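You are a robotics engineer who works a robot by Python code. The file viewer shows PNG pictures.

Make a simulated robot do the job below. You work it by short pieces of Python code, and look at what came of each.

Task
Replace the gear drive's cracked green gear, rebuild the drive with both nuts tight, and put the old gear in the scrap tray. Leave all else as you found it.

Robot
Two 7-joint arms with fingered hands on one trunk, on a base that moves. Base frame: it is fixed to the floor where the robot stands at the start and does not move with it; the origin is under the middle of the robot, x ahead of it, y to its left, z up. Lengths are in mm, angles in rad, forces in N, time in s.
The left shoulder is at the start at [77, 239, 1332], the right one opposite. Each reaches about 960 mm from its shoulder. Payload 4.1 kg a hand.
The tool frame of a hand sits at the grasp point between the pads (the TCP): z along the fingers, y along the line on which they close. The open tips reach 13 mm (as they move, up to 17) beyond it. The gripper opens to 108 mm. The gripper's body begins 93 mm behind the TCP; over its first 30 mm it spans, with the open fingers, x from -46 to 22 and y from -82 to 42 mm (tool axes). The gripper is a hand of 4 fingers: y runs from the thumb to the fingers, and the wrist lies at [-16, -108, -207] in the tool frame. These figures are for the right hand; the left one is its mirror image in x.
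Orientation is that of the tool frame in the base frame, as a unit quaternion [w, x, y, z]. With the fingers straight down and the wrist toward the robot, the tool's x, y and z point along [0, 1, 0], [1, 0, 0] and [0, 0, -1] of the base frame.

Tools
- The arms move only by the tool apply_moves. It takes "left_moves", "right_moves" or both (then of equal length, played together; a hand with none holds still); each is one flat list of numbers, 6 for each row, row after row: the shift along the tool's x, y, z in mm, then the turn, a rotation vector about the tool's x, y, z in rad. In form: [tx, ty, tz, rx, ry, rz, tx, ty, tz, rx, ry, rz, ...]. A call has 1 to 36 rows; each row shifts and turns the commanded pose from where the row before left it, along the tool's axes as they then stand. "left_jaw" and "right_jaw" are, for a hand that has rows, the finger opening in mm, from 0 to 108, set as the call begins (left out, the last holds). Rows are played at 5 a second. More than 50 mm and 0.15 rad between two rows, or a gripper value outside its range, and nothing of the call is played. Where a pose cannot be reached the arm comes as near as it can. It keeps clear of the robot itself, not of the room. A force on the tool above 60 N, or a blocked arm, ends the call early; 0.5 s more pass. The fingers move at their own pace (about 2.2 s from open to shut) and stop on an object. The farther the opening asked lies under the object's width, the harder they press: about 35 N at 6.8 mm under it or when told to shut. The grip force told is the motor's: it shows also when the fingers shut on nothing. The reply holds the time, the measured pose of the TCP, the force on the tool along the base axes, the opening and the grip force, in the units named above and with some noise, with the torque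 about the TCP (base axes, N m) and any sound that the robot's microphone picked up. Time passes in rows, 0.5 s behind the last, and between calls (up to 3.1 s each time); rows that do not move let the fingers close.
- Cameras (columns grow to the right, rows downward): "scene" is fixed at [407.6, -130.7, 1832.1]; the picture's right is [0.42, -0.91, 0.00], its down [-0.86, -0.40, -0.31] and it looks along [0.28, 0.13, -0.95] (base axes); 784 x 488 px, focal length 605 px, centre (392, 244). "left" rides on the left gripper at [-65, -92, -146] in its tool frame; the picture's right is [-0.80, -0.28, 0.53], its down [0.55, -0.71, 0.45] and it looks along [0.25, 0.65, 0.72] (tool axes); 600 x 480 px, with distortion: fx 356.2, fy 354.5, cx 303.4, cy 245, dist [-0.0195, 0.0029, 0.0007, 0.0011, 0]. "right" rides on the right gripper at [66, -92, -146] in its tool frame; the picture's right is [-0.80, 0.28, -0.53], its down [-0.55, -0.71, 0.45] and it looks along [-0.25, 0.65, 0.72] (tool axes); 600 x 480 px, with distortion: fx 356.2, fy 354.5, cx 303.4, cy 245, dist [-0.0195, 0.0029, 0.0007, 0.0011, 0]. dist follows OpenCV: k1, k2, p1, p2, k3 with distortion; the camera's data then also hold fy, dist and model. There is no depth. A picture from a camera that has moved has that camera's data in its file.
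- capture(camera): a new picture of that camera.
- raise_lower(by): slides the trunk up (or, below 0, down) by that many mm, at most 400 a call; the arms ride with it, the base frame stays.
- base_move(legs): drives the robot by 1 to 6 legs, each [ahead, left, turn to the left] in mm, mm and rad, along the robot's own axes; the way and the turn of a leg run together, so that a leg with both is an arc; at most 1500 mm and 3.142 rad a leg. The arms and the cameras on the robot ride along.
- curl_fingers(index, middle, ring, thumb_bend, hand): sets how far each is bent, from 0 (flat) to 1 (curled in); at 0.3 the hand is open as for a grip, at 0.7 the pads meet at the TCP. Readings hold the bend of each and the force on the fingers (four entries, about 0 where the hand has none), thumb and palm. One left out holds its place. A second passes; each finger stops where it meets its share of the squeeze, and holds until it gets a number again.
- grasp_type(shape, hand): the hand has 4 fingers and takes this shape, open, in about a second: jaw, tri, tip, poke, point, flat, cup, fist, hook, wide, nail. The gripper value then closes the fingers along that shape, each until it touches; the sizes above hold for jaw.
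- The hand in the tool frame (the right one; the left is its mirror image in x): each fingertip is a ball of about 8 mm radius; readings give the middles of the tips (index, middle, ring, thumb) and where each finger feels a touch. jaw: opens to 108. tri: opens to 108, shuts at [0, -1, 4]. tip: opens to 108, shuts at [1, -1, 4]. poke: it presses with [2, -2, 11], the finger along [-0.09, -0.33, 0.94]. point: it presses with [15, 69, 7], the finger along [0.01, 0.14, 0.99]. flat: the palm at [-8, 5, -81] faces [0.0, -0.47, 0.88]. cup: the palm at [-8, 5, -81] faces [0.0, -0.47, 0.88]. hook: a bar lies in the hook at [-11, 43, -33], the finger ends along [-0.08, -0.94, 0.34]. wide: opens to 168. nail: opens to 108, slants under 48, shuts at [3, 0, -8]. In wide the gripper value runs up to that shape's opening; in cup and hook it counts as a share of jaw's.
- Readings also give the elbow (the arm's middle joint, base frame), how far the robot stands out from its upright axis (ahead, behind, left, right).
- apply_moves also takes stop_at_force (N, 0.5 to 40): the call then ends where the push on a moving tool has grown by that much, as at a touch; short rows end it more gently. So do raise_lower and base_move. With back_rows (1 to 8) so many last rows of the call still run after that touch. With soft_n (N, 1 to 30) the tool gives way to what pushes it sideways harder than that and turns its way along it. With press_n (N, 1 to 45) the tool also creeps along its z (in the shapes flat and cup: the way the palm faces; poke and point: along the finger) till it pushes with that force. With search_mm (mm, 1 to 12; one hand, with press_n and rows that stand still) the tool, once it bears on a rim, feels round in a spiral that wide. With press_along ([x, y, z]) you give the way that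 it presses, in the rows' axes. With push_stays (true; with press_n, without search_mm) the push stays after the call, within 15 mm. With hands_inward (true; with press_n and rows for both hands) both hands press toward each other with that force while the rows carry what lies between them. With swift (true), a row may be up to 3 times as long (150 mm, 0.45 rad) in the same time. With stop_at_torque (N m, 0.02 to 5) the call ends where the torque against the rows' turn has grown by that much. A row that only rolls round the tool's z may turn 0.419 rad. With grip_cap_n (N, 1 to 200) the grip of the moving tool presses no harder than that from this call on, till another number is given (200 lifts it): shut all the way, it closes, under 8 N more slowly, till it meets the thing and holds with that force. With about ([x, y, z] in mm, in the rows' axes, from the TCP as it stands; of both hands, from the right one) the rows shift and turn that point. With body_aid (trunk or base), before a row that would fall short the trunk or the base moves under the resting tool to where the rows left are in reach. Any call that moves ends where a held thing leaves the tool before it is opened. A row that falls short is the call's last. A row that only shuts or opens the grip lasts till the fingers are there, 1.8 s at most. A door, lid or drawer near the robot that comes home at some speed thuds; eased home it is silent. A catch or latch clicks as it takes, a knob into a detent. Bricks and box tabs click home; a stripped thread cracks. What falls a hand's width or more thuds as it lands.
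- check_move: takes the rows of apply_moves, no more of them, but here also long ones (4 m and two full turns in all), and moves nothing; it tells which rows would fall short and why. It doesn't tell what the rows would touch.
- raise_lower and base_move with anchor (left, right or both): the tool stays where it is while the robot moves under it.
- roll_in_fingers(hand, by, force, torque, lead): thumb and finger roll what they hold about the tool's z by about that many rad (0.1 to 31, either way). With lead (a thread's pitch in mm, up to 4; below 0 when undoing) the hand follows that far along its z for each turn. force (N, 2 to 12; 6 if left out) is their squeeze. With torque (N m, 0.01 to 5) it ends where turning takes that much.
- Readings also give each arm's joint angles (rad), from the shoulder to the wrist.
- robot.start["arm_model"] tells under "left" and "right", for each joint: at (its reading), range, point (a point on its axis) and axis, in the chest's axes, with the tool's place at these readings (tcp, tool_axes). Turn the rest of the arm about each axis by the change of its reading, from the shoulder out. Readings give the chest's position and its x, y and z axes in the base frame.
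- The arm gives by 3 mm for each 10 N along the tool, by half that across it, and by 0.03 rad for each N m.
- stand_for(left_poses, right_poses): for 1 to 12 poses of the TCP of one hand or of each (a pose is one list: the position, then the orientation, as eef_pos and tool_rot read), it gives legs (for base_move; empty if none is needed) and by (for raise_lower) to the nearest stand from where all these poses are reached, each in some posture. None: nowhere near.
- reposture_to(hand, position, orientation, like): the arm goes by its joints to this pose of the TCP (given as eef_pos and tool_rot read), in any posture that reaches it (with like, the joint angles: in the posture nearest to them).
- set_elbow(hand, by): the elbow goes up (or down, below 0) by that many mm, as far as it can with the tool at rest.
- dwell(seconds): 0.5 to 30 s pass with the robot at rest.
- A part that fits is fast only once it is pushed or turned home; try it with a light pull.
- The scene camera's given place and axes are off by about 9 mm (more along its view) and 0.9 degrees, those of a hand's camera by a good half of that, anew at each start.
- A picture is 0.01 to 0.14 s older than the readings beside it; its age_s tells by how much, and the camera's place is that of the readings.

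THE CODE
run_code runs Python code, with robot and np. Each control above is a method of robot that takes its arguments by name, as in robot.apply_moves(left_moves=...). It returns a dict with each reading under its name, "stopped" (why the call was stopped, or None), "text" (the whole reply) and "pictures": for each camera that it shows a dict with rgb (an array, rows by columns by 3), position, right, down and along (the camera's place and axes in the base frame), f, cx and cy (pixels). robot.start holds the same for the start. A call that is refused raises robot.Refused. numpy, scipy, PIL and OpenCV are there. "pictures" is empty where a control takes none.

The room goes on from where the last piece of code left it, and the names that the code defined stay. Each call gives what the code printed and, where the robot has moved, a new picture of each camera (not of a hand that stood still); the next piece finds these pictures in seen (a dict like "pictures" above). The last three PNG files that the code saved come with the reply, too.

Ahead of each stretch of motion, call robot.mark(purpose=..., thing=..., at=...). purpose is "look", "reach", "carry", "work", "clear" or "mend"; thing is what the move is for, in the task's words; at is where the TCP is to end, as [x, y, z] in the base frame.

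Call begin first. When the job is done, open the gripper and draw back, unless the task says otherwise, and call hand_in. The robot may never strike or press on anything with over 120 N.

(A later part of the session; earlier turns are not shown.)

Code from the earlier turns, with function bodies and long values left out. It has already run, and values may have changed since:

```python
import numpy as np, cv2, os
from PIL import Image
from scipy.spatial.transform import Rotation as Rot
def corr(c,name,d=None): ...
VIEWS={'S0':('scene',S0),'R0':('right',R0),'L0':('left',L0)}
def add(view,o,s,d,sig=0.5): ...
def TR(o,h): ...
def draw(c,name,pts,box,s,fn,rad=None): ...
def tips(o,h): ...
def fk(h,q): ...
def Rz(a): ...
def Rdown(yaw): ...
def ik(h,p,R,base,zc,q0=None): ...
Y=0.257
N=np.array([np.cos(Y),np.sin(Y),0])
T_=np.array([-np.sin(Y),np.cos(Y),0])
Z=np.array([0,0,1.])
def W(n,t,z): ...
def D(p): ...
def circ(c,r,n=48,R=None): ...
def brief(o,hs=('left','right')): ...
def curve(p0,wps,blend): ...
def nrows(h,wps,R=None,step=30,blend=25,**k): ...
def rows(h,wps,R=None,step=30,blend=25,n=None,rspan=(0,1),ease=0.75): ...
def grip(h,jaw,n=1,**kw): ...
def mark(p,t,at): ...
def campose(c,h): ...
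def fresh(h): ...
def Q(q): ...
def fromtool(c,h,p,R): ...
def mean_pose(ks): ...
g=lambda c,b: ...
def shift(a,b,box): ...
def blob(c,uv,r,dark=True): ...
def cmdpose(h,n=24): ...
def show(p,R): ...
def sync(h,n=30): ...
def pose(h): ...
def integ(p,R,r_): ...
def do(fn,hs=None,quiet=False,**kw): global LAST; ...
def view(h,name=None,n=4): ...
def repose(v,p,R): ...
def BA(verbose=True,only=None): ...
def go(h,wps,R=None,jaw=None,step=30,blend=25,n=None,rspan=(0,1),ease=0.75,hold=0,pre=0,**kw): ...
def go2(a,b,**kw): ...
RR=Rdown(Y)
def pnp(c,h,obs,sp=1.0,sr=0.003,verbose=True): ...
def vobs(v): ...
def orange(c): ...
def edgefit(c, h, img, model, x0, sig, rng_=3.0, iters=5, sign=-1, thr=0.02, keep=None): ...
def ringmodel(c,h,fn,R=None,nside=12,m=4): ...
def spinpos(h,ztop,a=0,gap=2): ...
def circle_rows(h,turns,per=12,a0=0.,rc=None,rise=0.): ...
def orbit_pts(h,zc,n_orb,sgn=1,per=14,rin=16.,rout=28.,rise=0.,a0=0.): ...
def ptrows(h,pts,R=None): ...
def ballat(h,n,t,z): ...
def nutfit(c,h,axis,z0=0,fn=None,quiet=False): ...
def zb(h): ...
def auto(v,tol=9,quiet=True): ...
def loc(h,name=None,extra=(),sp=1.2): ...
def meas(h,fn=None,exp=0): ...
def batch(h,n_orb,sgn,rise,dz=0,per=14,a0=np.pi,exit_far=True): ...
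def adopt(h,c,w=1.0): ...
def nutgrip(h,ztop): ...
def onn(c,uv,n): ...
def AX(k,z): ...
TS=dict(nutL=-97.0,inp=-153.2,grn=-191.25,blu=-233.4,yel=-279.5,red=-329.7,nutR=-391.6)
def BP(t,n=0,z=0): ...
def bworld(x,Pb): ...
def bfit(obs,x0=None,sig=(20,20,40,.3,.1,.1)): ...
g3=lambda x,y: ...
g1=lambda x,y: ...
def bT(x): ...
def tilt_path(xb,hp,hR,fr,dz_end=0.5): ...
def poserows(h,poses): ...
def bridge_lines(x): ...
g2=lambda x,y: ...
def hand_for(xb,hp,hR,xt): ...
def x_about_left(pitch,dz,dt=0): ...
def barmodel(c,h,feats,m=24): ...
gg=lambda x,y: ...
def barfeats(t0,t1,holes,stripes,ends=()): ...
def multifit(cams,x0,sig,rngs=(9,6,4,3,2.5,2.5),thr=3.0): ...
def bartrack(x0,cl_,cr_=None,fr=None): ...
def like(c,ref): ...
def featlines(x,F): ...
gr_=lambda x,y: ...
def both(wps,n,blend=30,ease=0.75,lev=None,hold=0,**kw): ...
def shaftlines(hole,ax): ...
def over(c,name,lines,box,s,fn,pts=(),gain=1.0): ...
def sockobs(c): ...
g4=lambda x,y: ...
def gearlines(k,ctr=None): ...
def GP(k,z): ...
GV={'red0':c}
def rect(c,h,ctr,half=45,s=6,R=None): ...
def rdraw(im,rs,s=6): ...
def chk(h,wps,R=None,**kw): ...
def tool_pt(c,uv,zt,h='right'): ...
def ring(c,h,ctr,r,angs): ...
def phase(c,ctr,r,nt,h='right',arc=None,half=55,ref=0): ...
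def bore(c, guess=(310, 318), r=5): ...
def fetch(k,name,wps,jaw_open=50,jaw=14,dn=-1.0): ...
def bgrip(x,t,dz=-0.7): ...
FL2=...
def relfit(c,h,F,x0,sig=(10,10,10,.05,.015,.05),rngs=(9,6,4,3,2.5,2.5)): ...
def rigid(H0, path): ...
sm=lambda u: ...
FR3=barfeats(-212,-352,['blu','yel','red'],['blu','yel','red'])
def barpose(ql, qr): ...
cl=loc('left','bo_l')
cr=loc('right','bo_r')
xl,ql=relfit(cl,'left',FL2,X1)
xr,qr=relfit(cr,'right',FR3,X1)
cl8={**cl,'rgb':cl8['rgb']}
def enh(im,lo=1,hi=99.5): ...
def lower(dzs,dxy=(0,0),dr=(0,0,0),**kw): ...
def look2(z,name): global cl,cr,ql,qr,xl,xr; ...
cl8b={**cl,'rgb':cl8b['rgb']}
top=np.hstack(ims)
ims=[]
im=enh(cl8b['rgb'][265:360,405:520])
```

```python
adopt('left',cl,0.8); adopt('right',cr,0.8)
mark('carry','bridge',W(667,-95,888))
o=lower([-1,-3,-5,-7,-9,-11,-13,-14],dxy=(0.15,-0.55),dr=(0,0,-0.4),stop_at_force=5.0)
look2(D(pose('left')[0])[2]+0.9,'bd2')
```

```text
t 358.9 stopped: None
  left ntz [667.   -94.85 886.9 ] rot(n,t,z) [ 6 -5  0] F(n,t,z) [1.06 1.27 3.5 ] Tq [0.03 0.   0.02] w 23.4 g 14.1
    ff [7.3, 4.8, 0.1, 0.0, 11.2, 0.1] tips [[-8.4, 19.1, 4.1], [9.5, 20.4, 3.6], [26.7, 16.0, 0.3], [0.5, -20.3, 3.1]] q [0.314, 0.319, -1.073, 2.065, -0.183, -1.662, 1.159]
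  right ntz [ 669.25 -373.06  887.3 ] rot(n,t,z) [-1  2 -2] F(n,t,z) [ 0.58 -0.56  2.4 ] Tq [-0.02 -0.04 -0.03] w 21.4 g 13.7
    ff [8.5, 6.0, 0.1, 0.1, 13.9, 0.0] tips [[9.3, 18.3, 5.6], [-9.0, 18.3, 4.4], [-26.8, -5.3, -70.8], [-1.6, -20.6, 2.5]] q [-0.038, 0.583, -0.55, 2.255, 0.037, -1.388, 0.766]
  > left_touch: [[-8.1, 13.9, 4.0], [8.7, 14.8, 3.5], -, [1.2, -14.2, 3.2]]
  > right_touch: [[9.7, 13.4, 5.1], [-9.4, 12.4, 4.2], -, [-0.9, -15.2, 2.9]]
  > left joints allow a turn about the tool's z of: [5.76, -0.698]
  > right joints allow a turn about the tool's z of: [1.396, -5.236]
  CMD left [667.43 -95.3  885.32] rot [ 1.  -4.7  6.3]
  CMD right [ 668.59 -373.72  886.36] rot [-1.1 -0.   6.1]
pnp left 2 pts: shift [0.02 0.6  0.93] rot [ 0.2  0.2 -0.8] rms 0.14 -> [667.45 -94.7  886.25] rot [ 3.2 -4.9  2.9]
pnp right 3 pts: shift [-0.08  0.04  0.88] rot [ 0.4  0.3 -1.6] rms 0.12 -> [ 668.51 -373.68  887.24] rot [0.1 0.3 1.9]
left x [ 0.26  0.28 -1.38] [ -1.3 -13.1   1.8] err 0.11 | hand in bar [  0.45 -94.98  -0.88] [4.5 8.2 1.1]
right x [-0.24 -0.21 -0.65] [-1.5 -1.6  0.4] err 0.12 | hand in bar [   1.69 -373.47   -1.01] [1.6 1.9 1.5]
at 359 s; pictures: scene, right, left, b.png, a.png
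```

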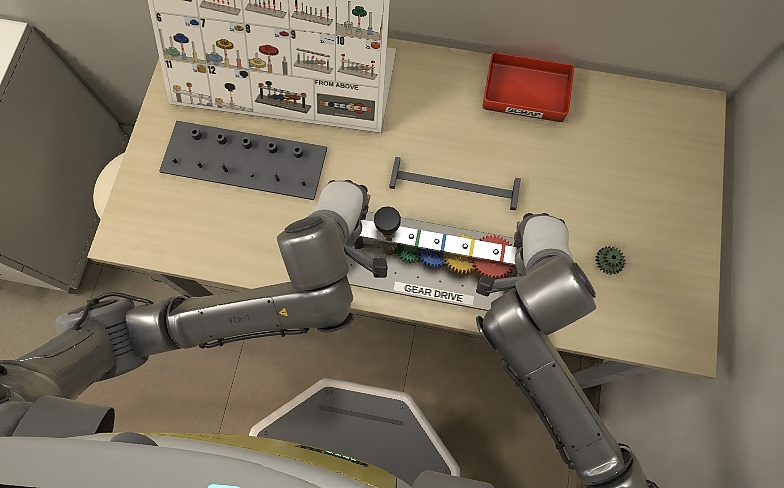

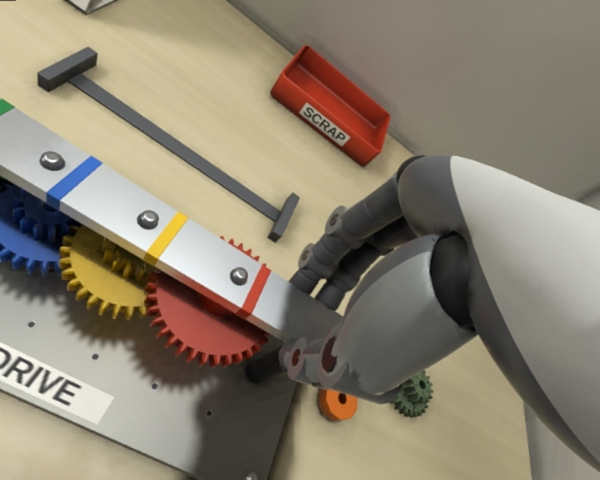

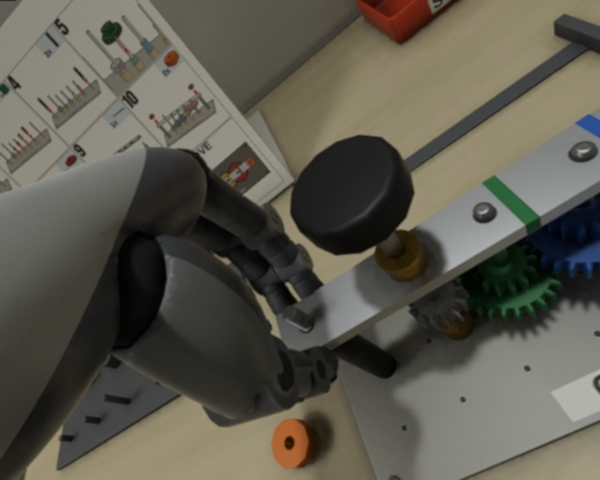

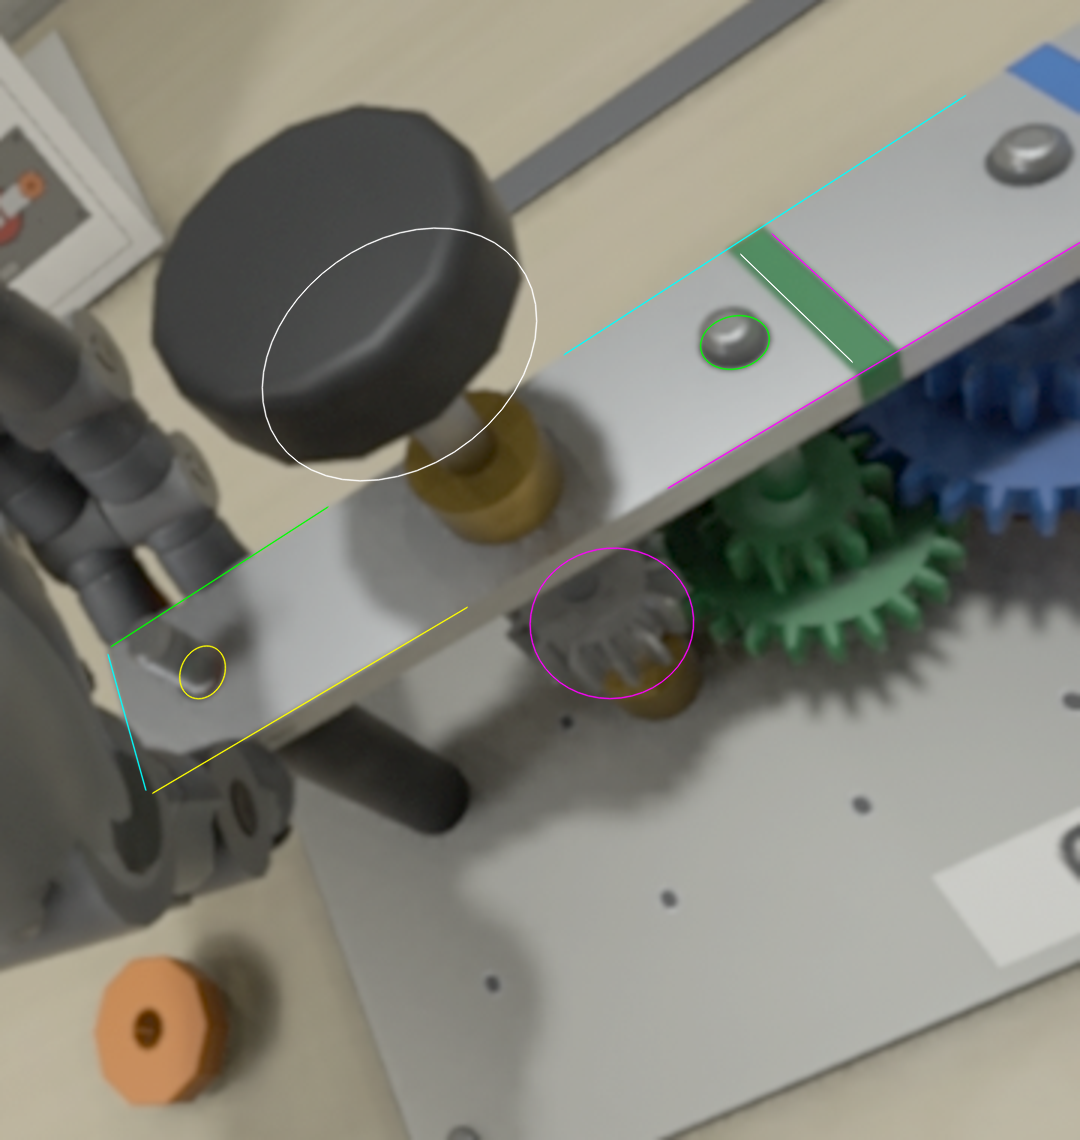

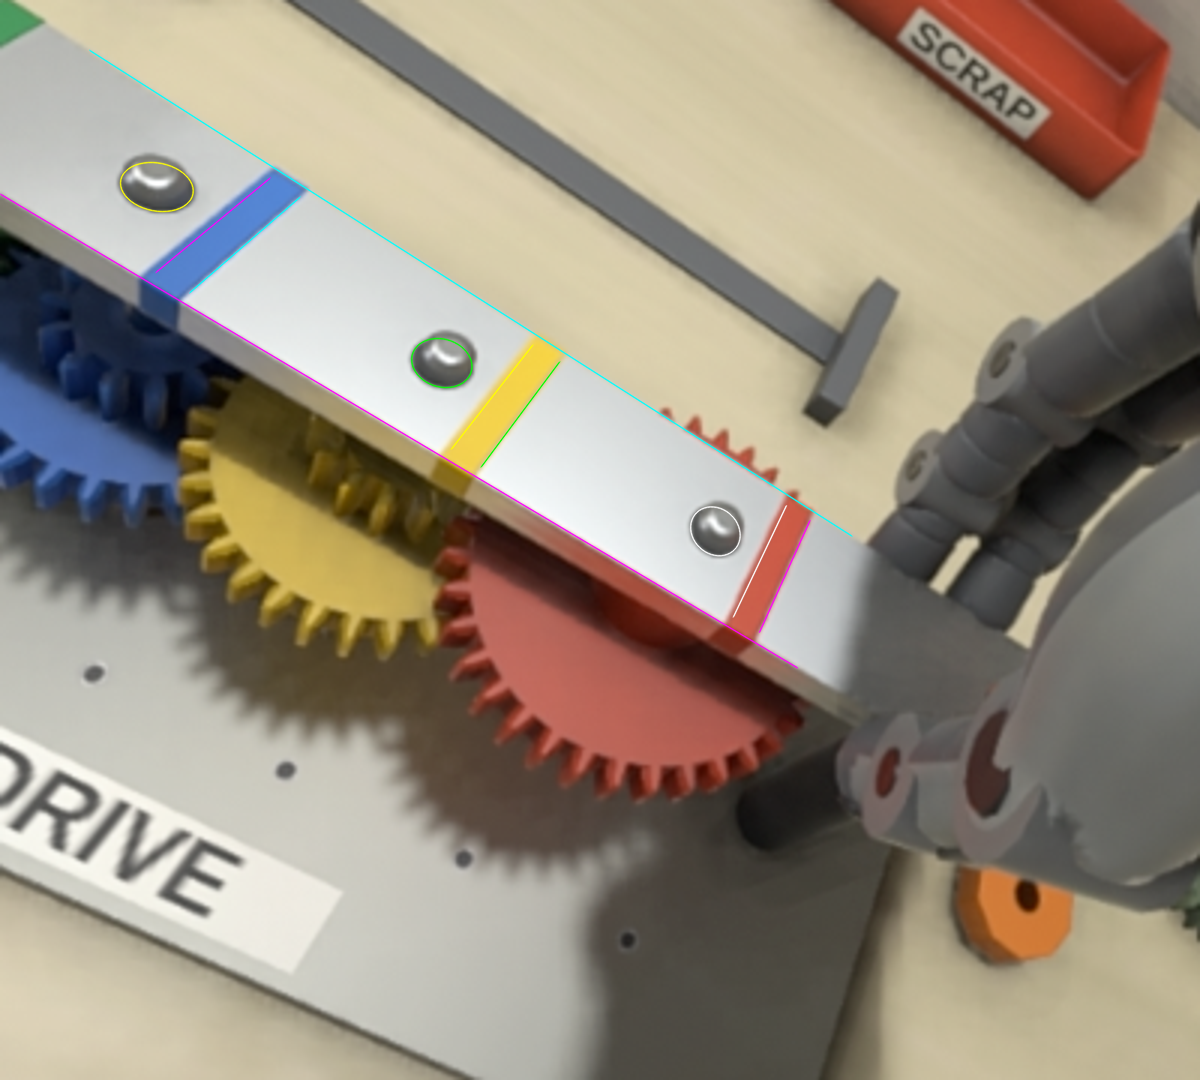

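```python
adopt('left',cl,0.5); adopt('right',cr,0.5)
ims=[rdraw(enh(rect(cl,'left',AX('inp',z),26,8)),[1,18,20],8) for z in(949.5,951.5,953.5)]
pl,_=pose('left'); pr,_=pose('right')
tgt=W(666.8,TS['inp']+0.3,947.5); RK=Rdown(Y-0.05)
mark('reach','knob of the input shaft',tgt)
o=go2(dict(wps=[pl+52*Z,tgt],R=RK,jaw=60,blend=30,step=18,pre=2),dict(wps=[pr+48*Z,W(680,-464.5,925),W(680,-464.5,860)],R=RR,jaw=46,blend=30,step=26,pre=2))
cl=loc('left','kn_l')
ims+=[rdraw(enh(rect(cl,'left',AX('inp',z),26,8)),[1,18,20],8) for z in(949.5,951.5,953.5)]
Image.fromarray(np.vstack([np.hstack(ims[:3]),np.hstack(ims[3:])])).save('a.png')
over(cl,'left',[circ(AX('inp',951.5),18),circ(AX('inp',849.7),15),circ(AX('inp',806),10)]+bridge_lines(np.zeros(6)),(240,200,600,480),3,'b.png',gain=1.6)
```

```text
t 363.5 stopped: None
  left ntz [ 667.43 -155.35  946.9 ] rot(n,t,z) [ -2   3 -49] F(n,t,z) [ 0.51 -0.03  0.3 ] Tq [ 0.    0.01 -0.01] w 58.1 g 0.0
    ff [0.1, 0.0, 0.0, 0.1, 0.1, 0.0] tips [[-9.0, 38.8, 3.8], [9.6, 37.0, 5.5], [27.1, 38.1, -0.7], [3.4, -37.5, 3.2]] q [0.428, 0.173, -1.077, 2.084, -0.145, -1.834, 1.119]
  right ntz [ 680.33 -464.28  859.8 ] rot(n,t,z) [-1  4  1] F(n,t,z) [ 1.14  0.01 -0.5 ] Tq [-0.02 -0.03  0.  ] w 45.0 g 0.2
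    ff [0.0, 0.0, 0.1, 0.0, 0.1, 0.0] tips [[9.9, 31.1, 4.8], [-8.5, 30.4, 3.9], [-27.3, -7.7, -59.5], [-3.4, -30.9, 3.8]] q [-0.12, 0.681, -0.372, 2.142, 0.206, -1.173, 0.642]
  > left joints allow a turn about the tool's z of: [4.887, -0.349]
  > right joints allow a turn about the tool's z of: [1.92, -5.061]
  CMD left [ 666.8 -152.9  947.5] rot [  0.   0. -50.]
  CMD right [ 680.  -464.5  860. ] rot [-0. -0.  0.]
pnp left 5 pts: shift [ 0.31 -2.   -0.09] rot [-1.7 -0.4  1.6] rms 0.06 -> [ 667.11 -154.9   947.41] rot [ -2.3  -0.2 -47.3]
at 363 s; pictures: scene, right, left, a.png, b.png
```

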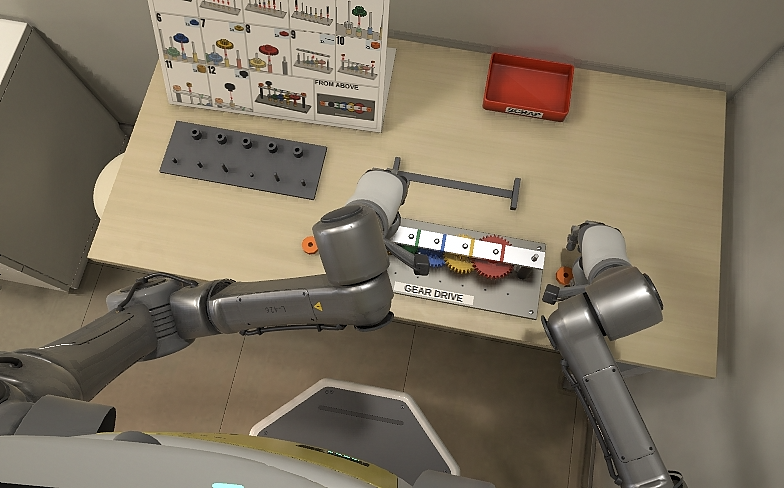

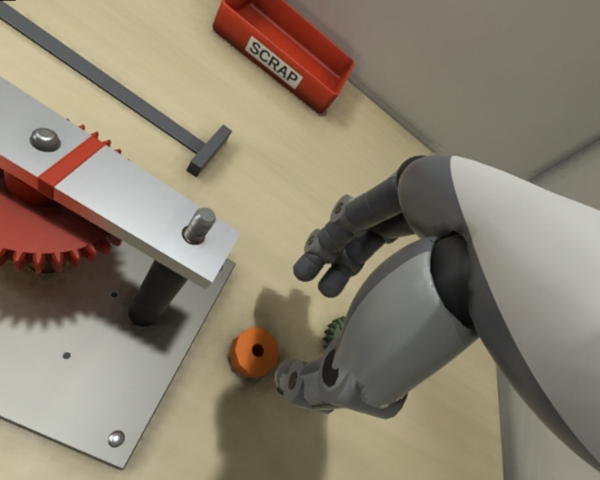

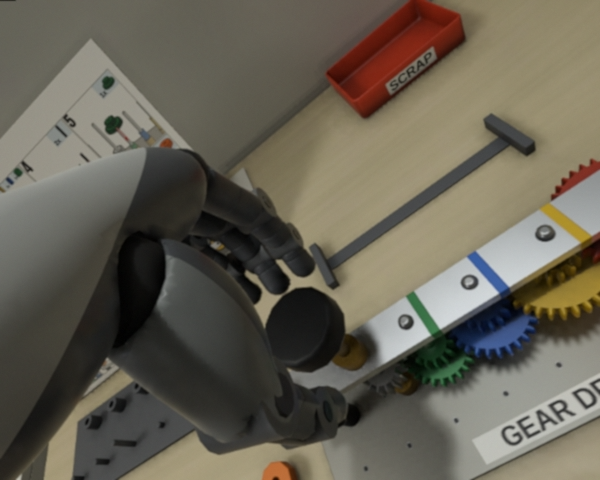

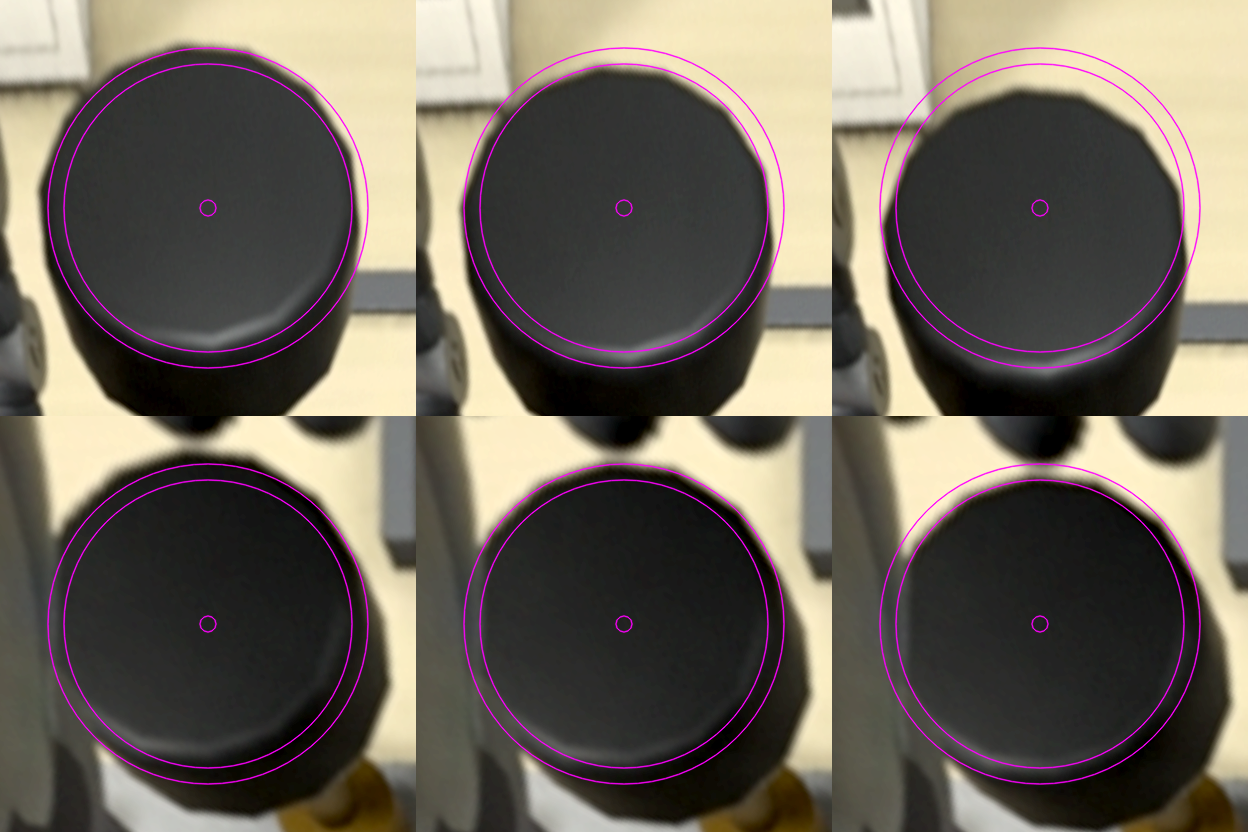

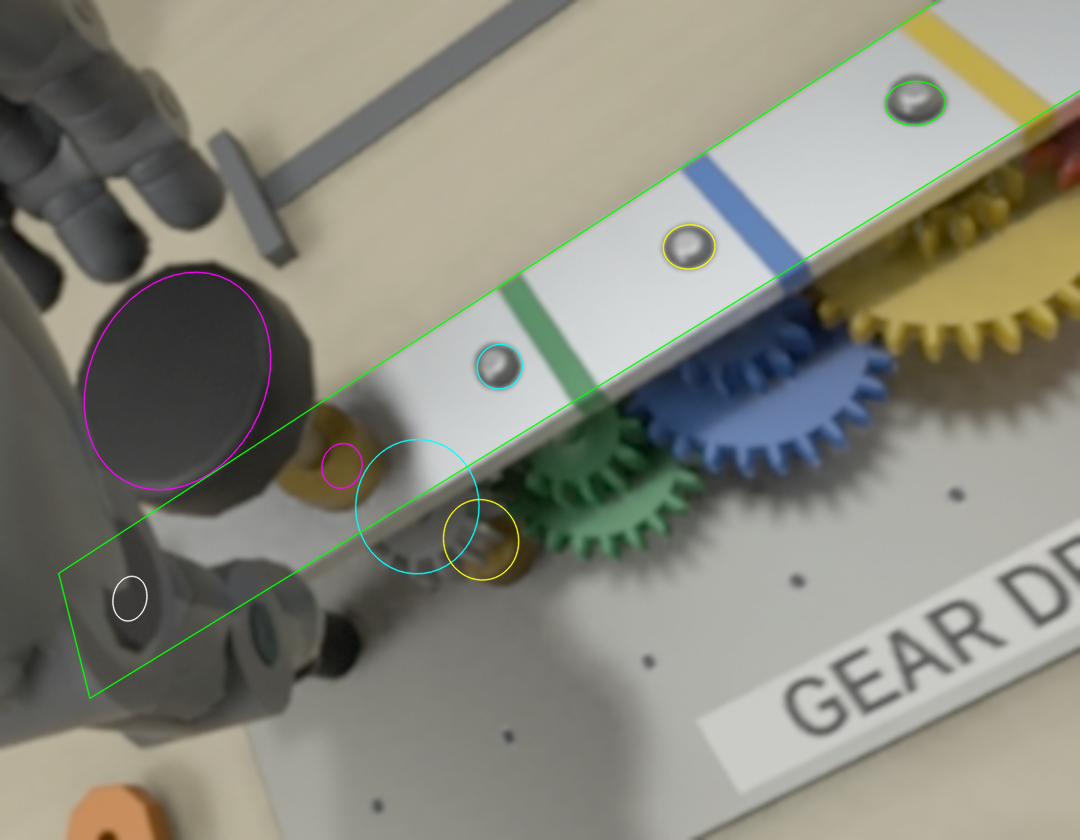

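```python
adopt('left',cl,1.0)
tgt=W(668.1,-152.8,947.0)
mark('reach','knob of the input shaft',tgt)
o=go('left',[tgt],jaw=26,n=1,hold=4,grip_cap_n=8)
cl=loc('left','kn_l2')
Image.fromarray(np.hstack([rdraw(enh(rect(cl,'left',AX('inp',z),26,8)),[1,18,20],8) for z in(949.5,951,952.5)])).save('a.png')
```

```text
t 364.9 stopped: None
  left ntz [ 668.28 -151.75  947.3 ] rot(n,t,z) [ -3   0 -49] F(n,t,z) [-0.24  0.27  0.2 ] Tq [ 0.01 -0.02  0.01] w 34.1 g 7.8
    ff [4.1, 2.9, 0.0, 0.1, 6.6, 0.0] tips [[-9.6, 24.6, 4.1], [9.5, 24.8, 3.8], [26.9, 18.9, 0.2], [2.8, -26.1, 3.3]] q [0.426, 0.18, -1.073, 2.087, -0.141, -1.829, 1.117]
  > left_mean force: [0.35, 0.08, -0.12]
  > left_touch: [[-7.0, 19.8, 4.7], [7.6, 19.3, 4.5], -, [2.1, -19.7, 4.1]]
  > right_mean force: [-0.05, 0.35, -0.09]
  > left joints allow a turn about the tool's z of: [4.887, -0.349]
  CMD left [ 668.1 -152.8  947. ] rot [  0.   0. -50.]
pnp left 5 pts: shift [ 0.15  0.26 -0.14] rot [ 0.1 -0.2  1.5] rms 0.05 -> [ 668.25 -152.54  946.86] rot [ -0.7  -0.7 -47. ]
at 365 s; pictures: scene, left, a.png
```

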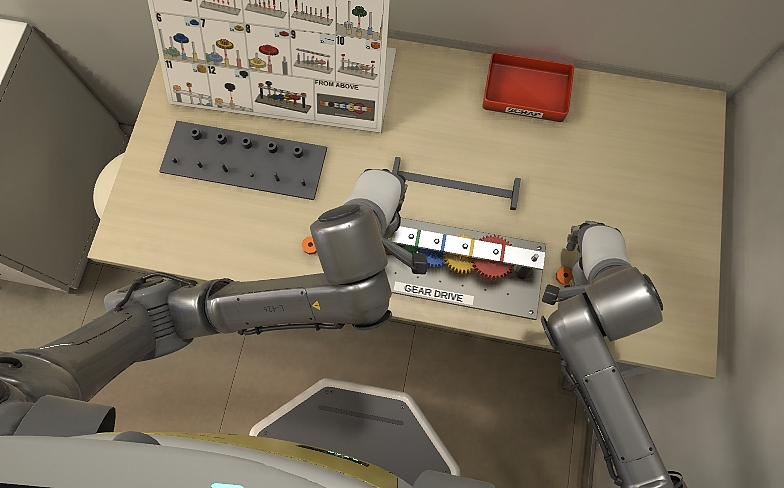

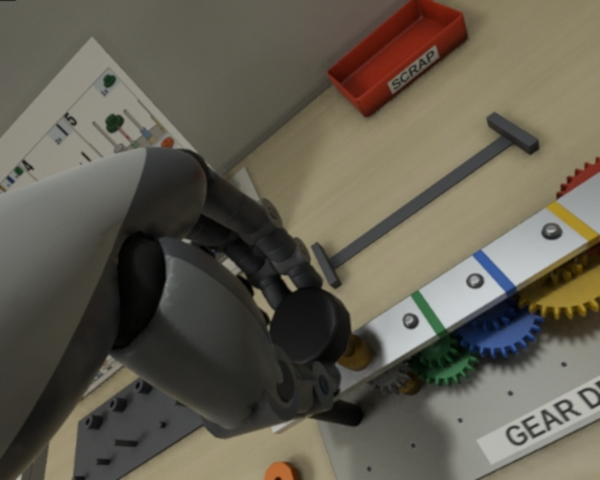

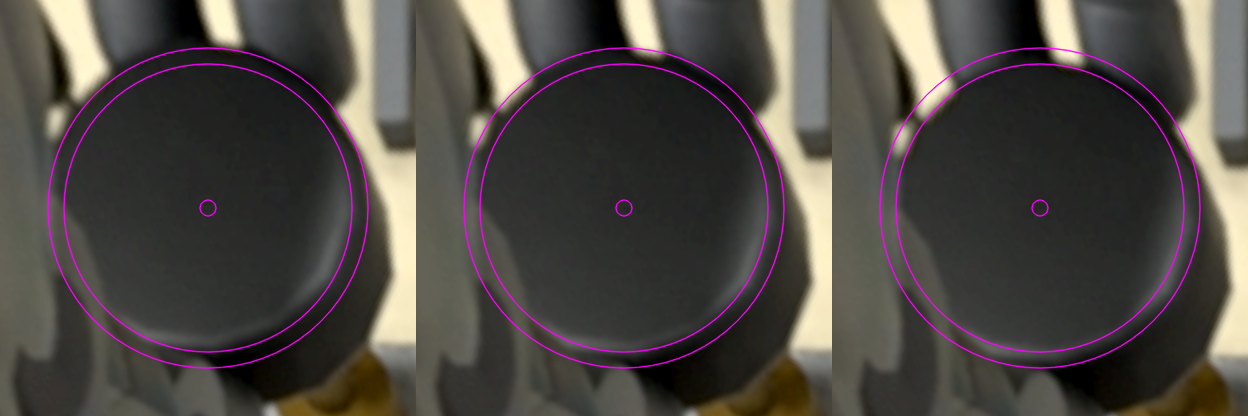

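```python
p,R=pose('left'); R2=Rdown(Y-0.05-0.135); q=p-1.2*N-0.7*T_
mark('work','knob of the input shaft',q-20.5*Z)
poses=[(p+2*Z,R),(q+2.5*Z,Rdown(Y-0.05-0.07)),(q+2.5*Z,R2)]+[(q+z*Z,R2) for z in(0,-2.5,-5,-8,-12,-16,-19.5,-22,-23.5)]
o=do('apply_moves',left_moves=poserows('left',poses),stop_at_force=4.0)
cl=loc('left','kn_l3')
zt=D(cl['tp'])[2]+4.1; print(zt)
over(cl,'left',[circ(AX('inp',zt),18),circ(AX('inp',zt-101.8),15),circ(AX('inp',806),10)]+bridge_lines(np.zeros(6)),(240,200,600,480),3,'b.png',gain=1.6)
```

```text
t 366.7 stopped: stopped in row 7 (left hand): the force on the tool changed by as much as was asked; the commanded pose now lies on the row's line, as far along as the tool got
  left ntz [ 667.13 -152.17  947.4 ] rot(n,t,z) [   6   -1 -188] F(n,t,z) [1.02 0.35 0.4 ] Tq [ 0.01 -0.    0.03] w 33.1 g 7.7
    ff [4.2, 3.1, 0.0, 0.0, 6.6, 0.0] tips [[-9.3, 24.1, 4.9], [9.5, 24.8, 3.8], [26.9, 18.9, 0.2], [2.8, -26.1, 3.3]] q [0.435, 0.223, -1.075, 2.121, -0.075, -1.763, 1.026]
  > left_touch: [[-7.0, 19.3, 5.1], [7.7, 18.9, 4.8], -, [2.6, -20.0, 4.1]]
  > left joints allow a turn about the tool's z of: [4.887, -0.524]
  > stopped in row 7 (left hand): the force on the tool changed by as much as was asked; the commanded pose now lies on the row's line, as far along as the tool got
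  CMD left [ 666.82 -152.17  946.3 ] rot [  -0.   -0. -185.]
pnp left 4 pts: shift [-0.06 -0.46  0.53] rot [-0.5  0.2 -0.5] rms 0.04 -> [ 666.76 -152.63  946.83] rot [   1.1    0.  -186.1]
950.9282614896541
at 367 s; pictures: scene, left, b.png
```

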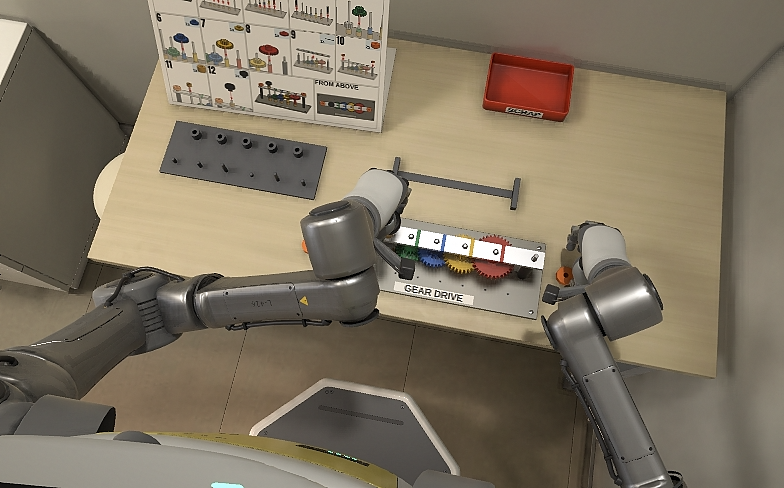

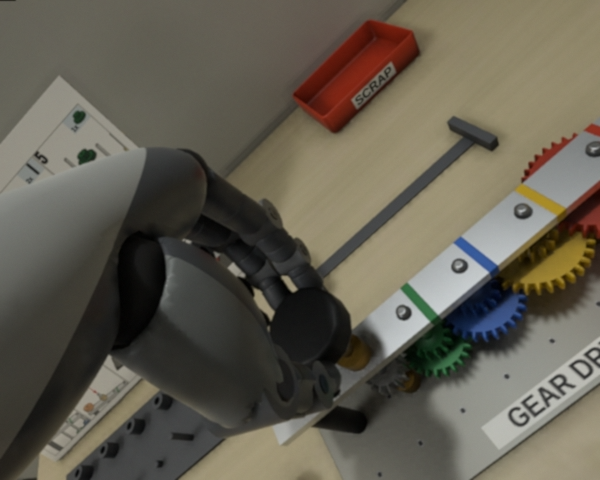

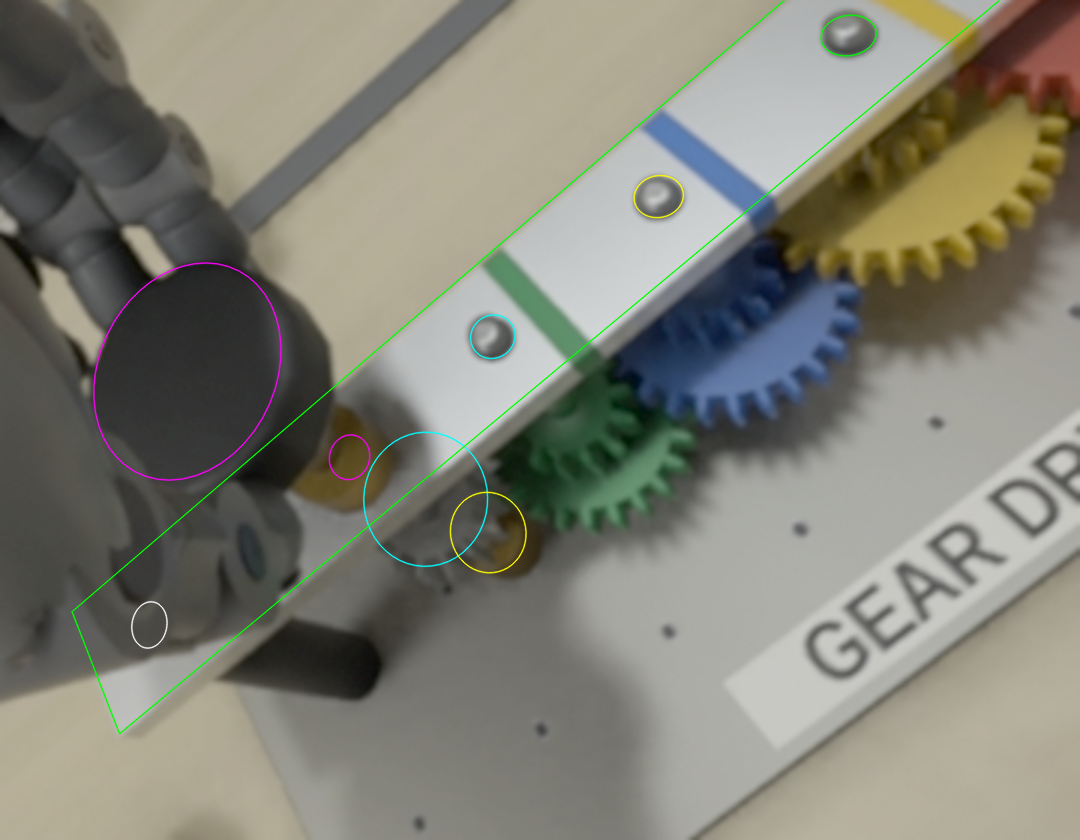

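```python
cl8c=view('left',None,12); cl8c={**cl,'rgb':cl8c['rgb']}
ims=[rdraw(rect(GV[k],'right',AX('inp',806),15,12),[4,10],12) for k in('blu0','blu2','grn0','new3')]
top=np.hstack(ims)
ims=[rdraw(enh(rect(cl8c,'left',AX('inp',z),22.5,8),1,97),[4,10,15],8) for z in(806,830,840,849)]
Image.fromarray(np.vstack([top,np.hstack(ims)])).save('a.png')
im=enh(cl8c['rgb'][340:410,355:440],1,97); Image.fromarray(cv2.resize(im,None,fx=12,fy=12,interpolation=cv2.INTER_CUBIC)).save('b.png')
print('grn wheel',phase(cl8c,AX('grn',827),26-3.3,24,h='left',ref=90,half=40), D(cl8c['position']))
```

```text
grn wheel (np.float64(0.59), np.float64(0.52), np.float64(23.75)) [ 564.32 -199.65 1092.77]
at 367 s; pictures: a.png, b.png
```

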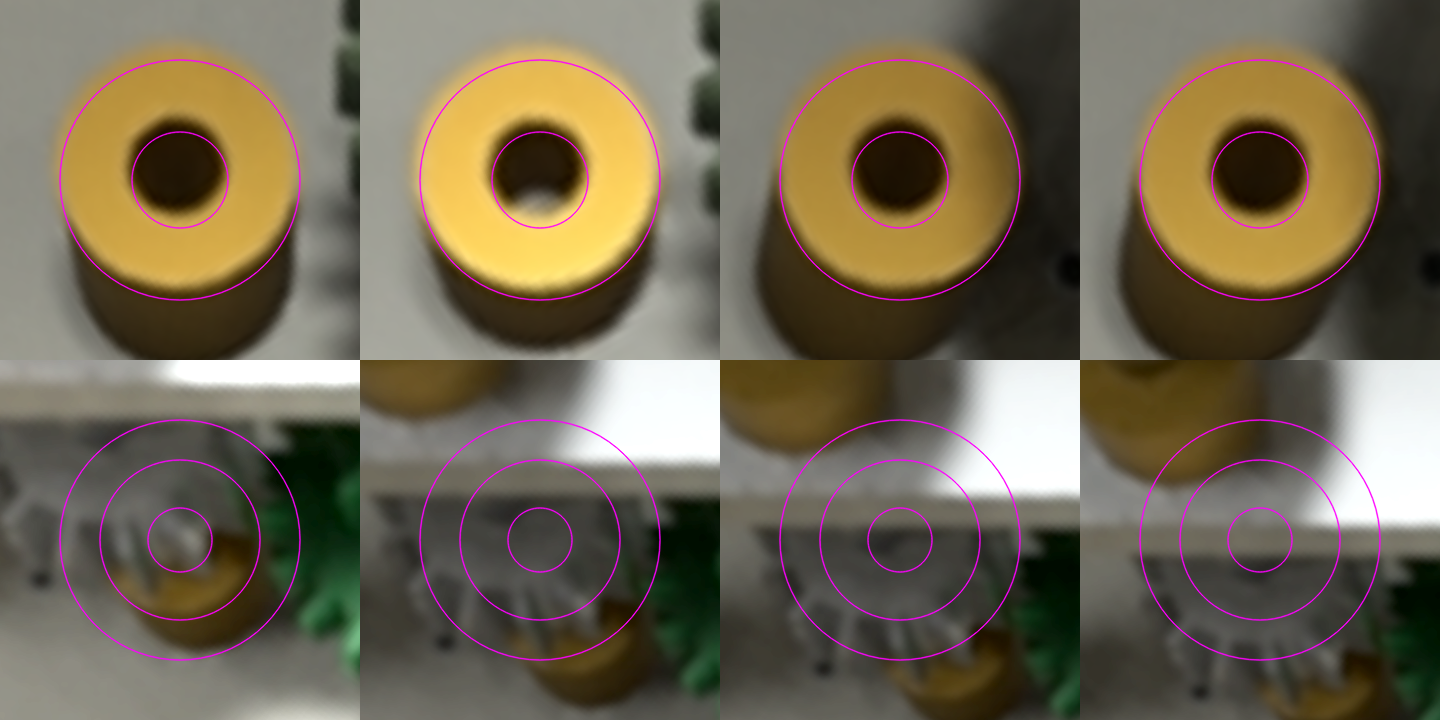

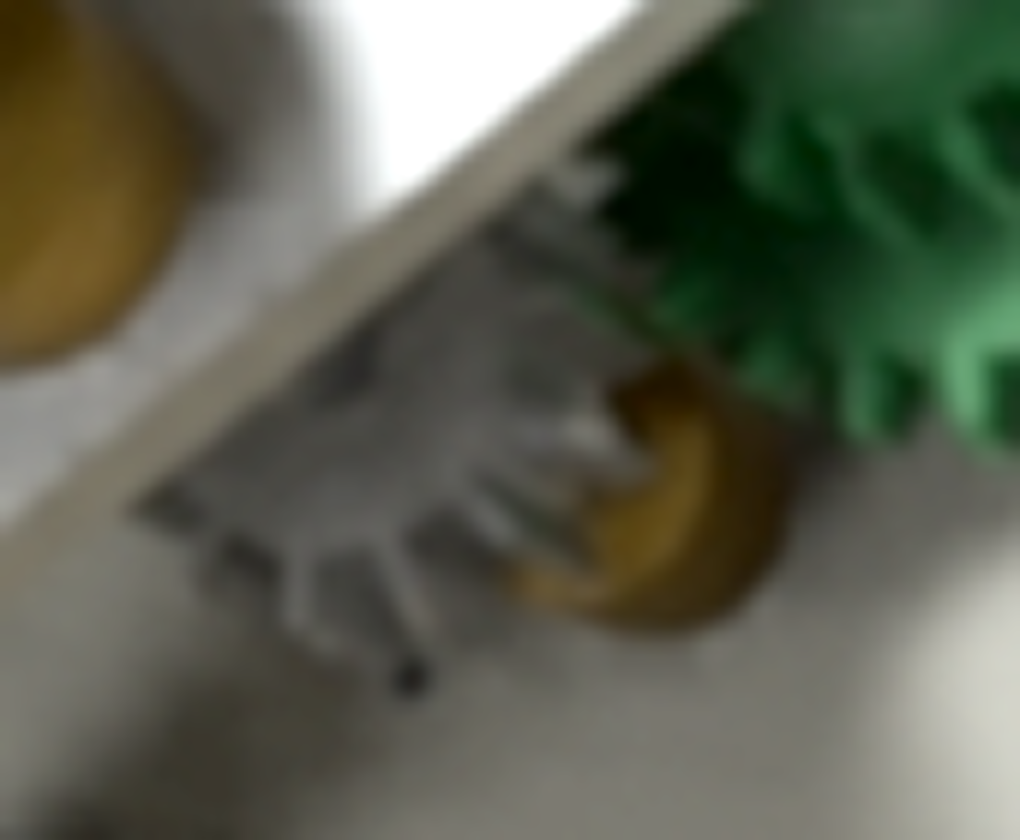

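```python
def enh2(im):
    g=im.astype(float); m=g[g.shape[0]//2:g.shape[0]*3//4,g.shape[1]//3:g.shape[1]*2//3].mean()
    return (255*np.clip((g/m-0.45)/1.3,0,1)).astype(np.uint8)
def grid(im,s):
    im=im.copy(); m=im.shape[0]//2
    for d in range(-15,16,5):
        cv2.line(im,(m+d*s,0),(m+d*s,8),(255,255,0),1); cv2.line(im,(0,m+d*s),(8,m+d*s),(255,255,0),1)
    return im
cb2=VIEWS['bd2_l'][1]
c_bd2=pnp(cb2,'left',vobs('bd2_l'),verbose=False)
ims=[grid(rdraw(enh2(rect(c_,'left',AX('inp',z),19,14)),[4,11.5,16],14),14) for c_,z in((cl8,858.3),(cl8b,848.6),(cl8c,848.6))]
Image.fromarray(np.hstack(ims)).save('a.png')
```

```text
at 367 s; pictures: a.png
```

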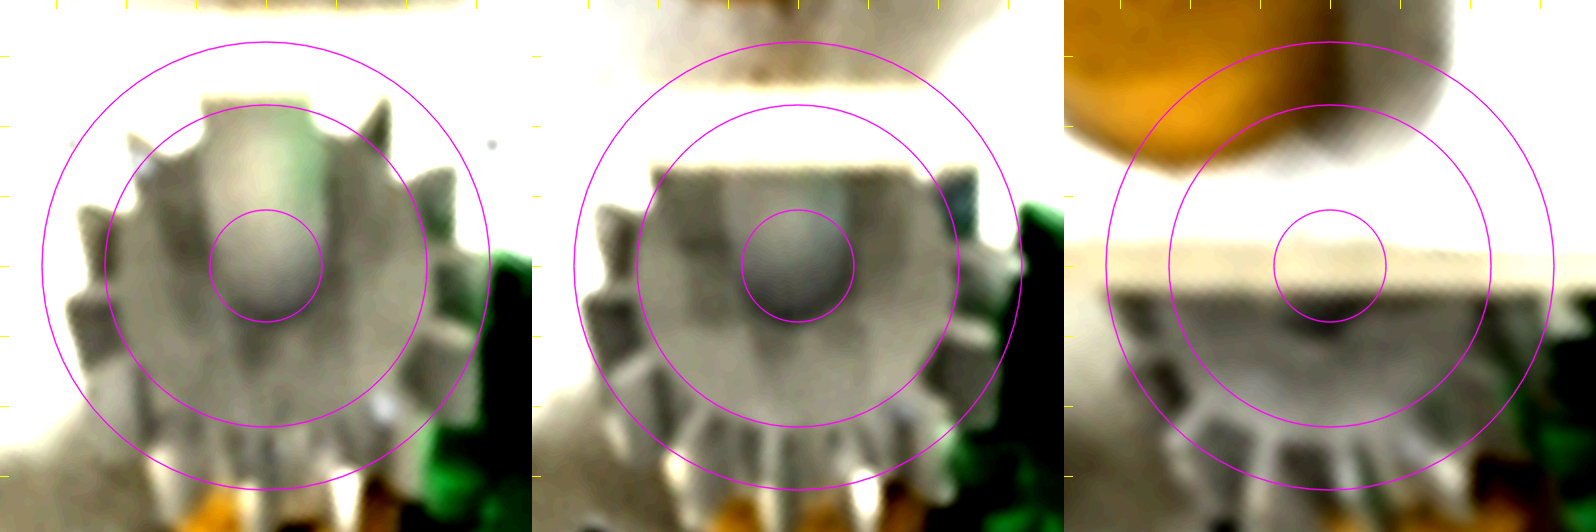

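```python
adopt('left',cl,1.0)
p,R=pose('left'); R2=Rot.from_rotvec(-0.014*T_-0.0057*N).as_matrix()@R; q=p+0.3*N-0.6*T_
mark('mend','knob of the input shaft',q-20*Z)
poses=[(p+2.5*Z,R),(q+2.5*Z,R2),(q+2*Z,R2)]+[(q+z*Z,R2) for z in(0,-2,-4,-7,-11,-15,-18.5,-21,-22.5)]
o=do('apply_moves',left_moves=poserows('left',poses),stop_at_force=3.5)
cl=loc('left','kn_l4'); cl8d=view('left',None,10); cl8d={**cl,'rgb':cl8d['rgb']}
zt=D(cl['tp'])[2]+4.1; print(zt)
over(cl,'left',[circ(AX('inp',zt),18),circ(AX('inp',zt-102.3),15),circ(AX('inp',808.7),10)]+bridge_lines(np.zeros(6)),(240,200,600,480),3,'b.png',gain=1.6)
Image.fromarray(np.hstack([grid(rdraw(enh2(rect(c_,'left',AX('inp',z),19,14)),[4,11.5,16],14),14) for c_,z in((cl8c,848.6),(cl8d,zt-102.3))])).save('a.png')
```

```text
t 369.7 stopped: stopped in row 12 (left hand): the force on the tool changed by as much as was asked; the commanded pose now lies on the row's line, as far along as the tool got
  left ntz [ 667.89 -154.02  929.  ] rot(n,t,z) [  -3  -15 -185] F(n,t,z) [0.05 0.19 0.4 ] Tq [0.04 0.04 0.02] w 33.4 g 8.3
    ff [4.1, 2.8, 0.1, 0.0, 6.8, 0.0] tips [[-9.3, 24.1, 4.9], [9.5, 24.8, 3.8], [26.9, 18.9, 0.2], [2.8, -26.1, 3.3]] q [0.407, 0.237, -1.091, 2.089, -0.108, -1.693, 1.037]
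  > left_touch: [[-6.5, 18.6, 4.3], [9.0, 19.2, 4.7], -, [2.9, -20.3, 4.7]]
  > left joints allow a turn about the tool's z of: [4.887, -0.698]
  > stopped in row 12 (left hand): the force on the tool changed by as much as was asked; the commanded pose now lies on the row's line, as far along as the tool got
  CMD left [ 667.13 -152.81  928.16] rot [  -4.4  -14.5 -185. ]
pnp left 4 pts: shift [ 1.   -0.33  0.59] rot [-0.3 -0.7 -0.2] rms 0.03 -> [ 668.13 -153.14  928.75] rot [  -3.8  -15.7 -185.2]
932.848920584097
at 370 s; pictures: scene, left, b.png, a.png
```

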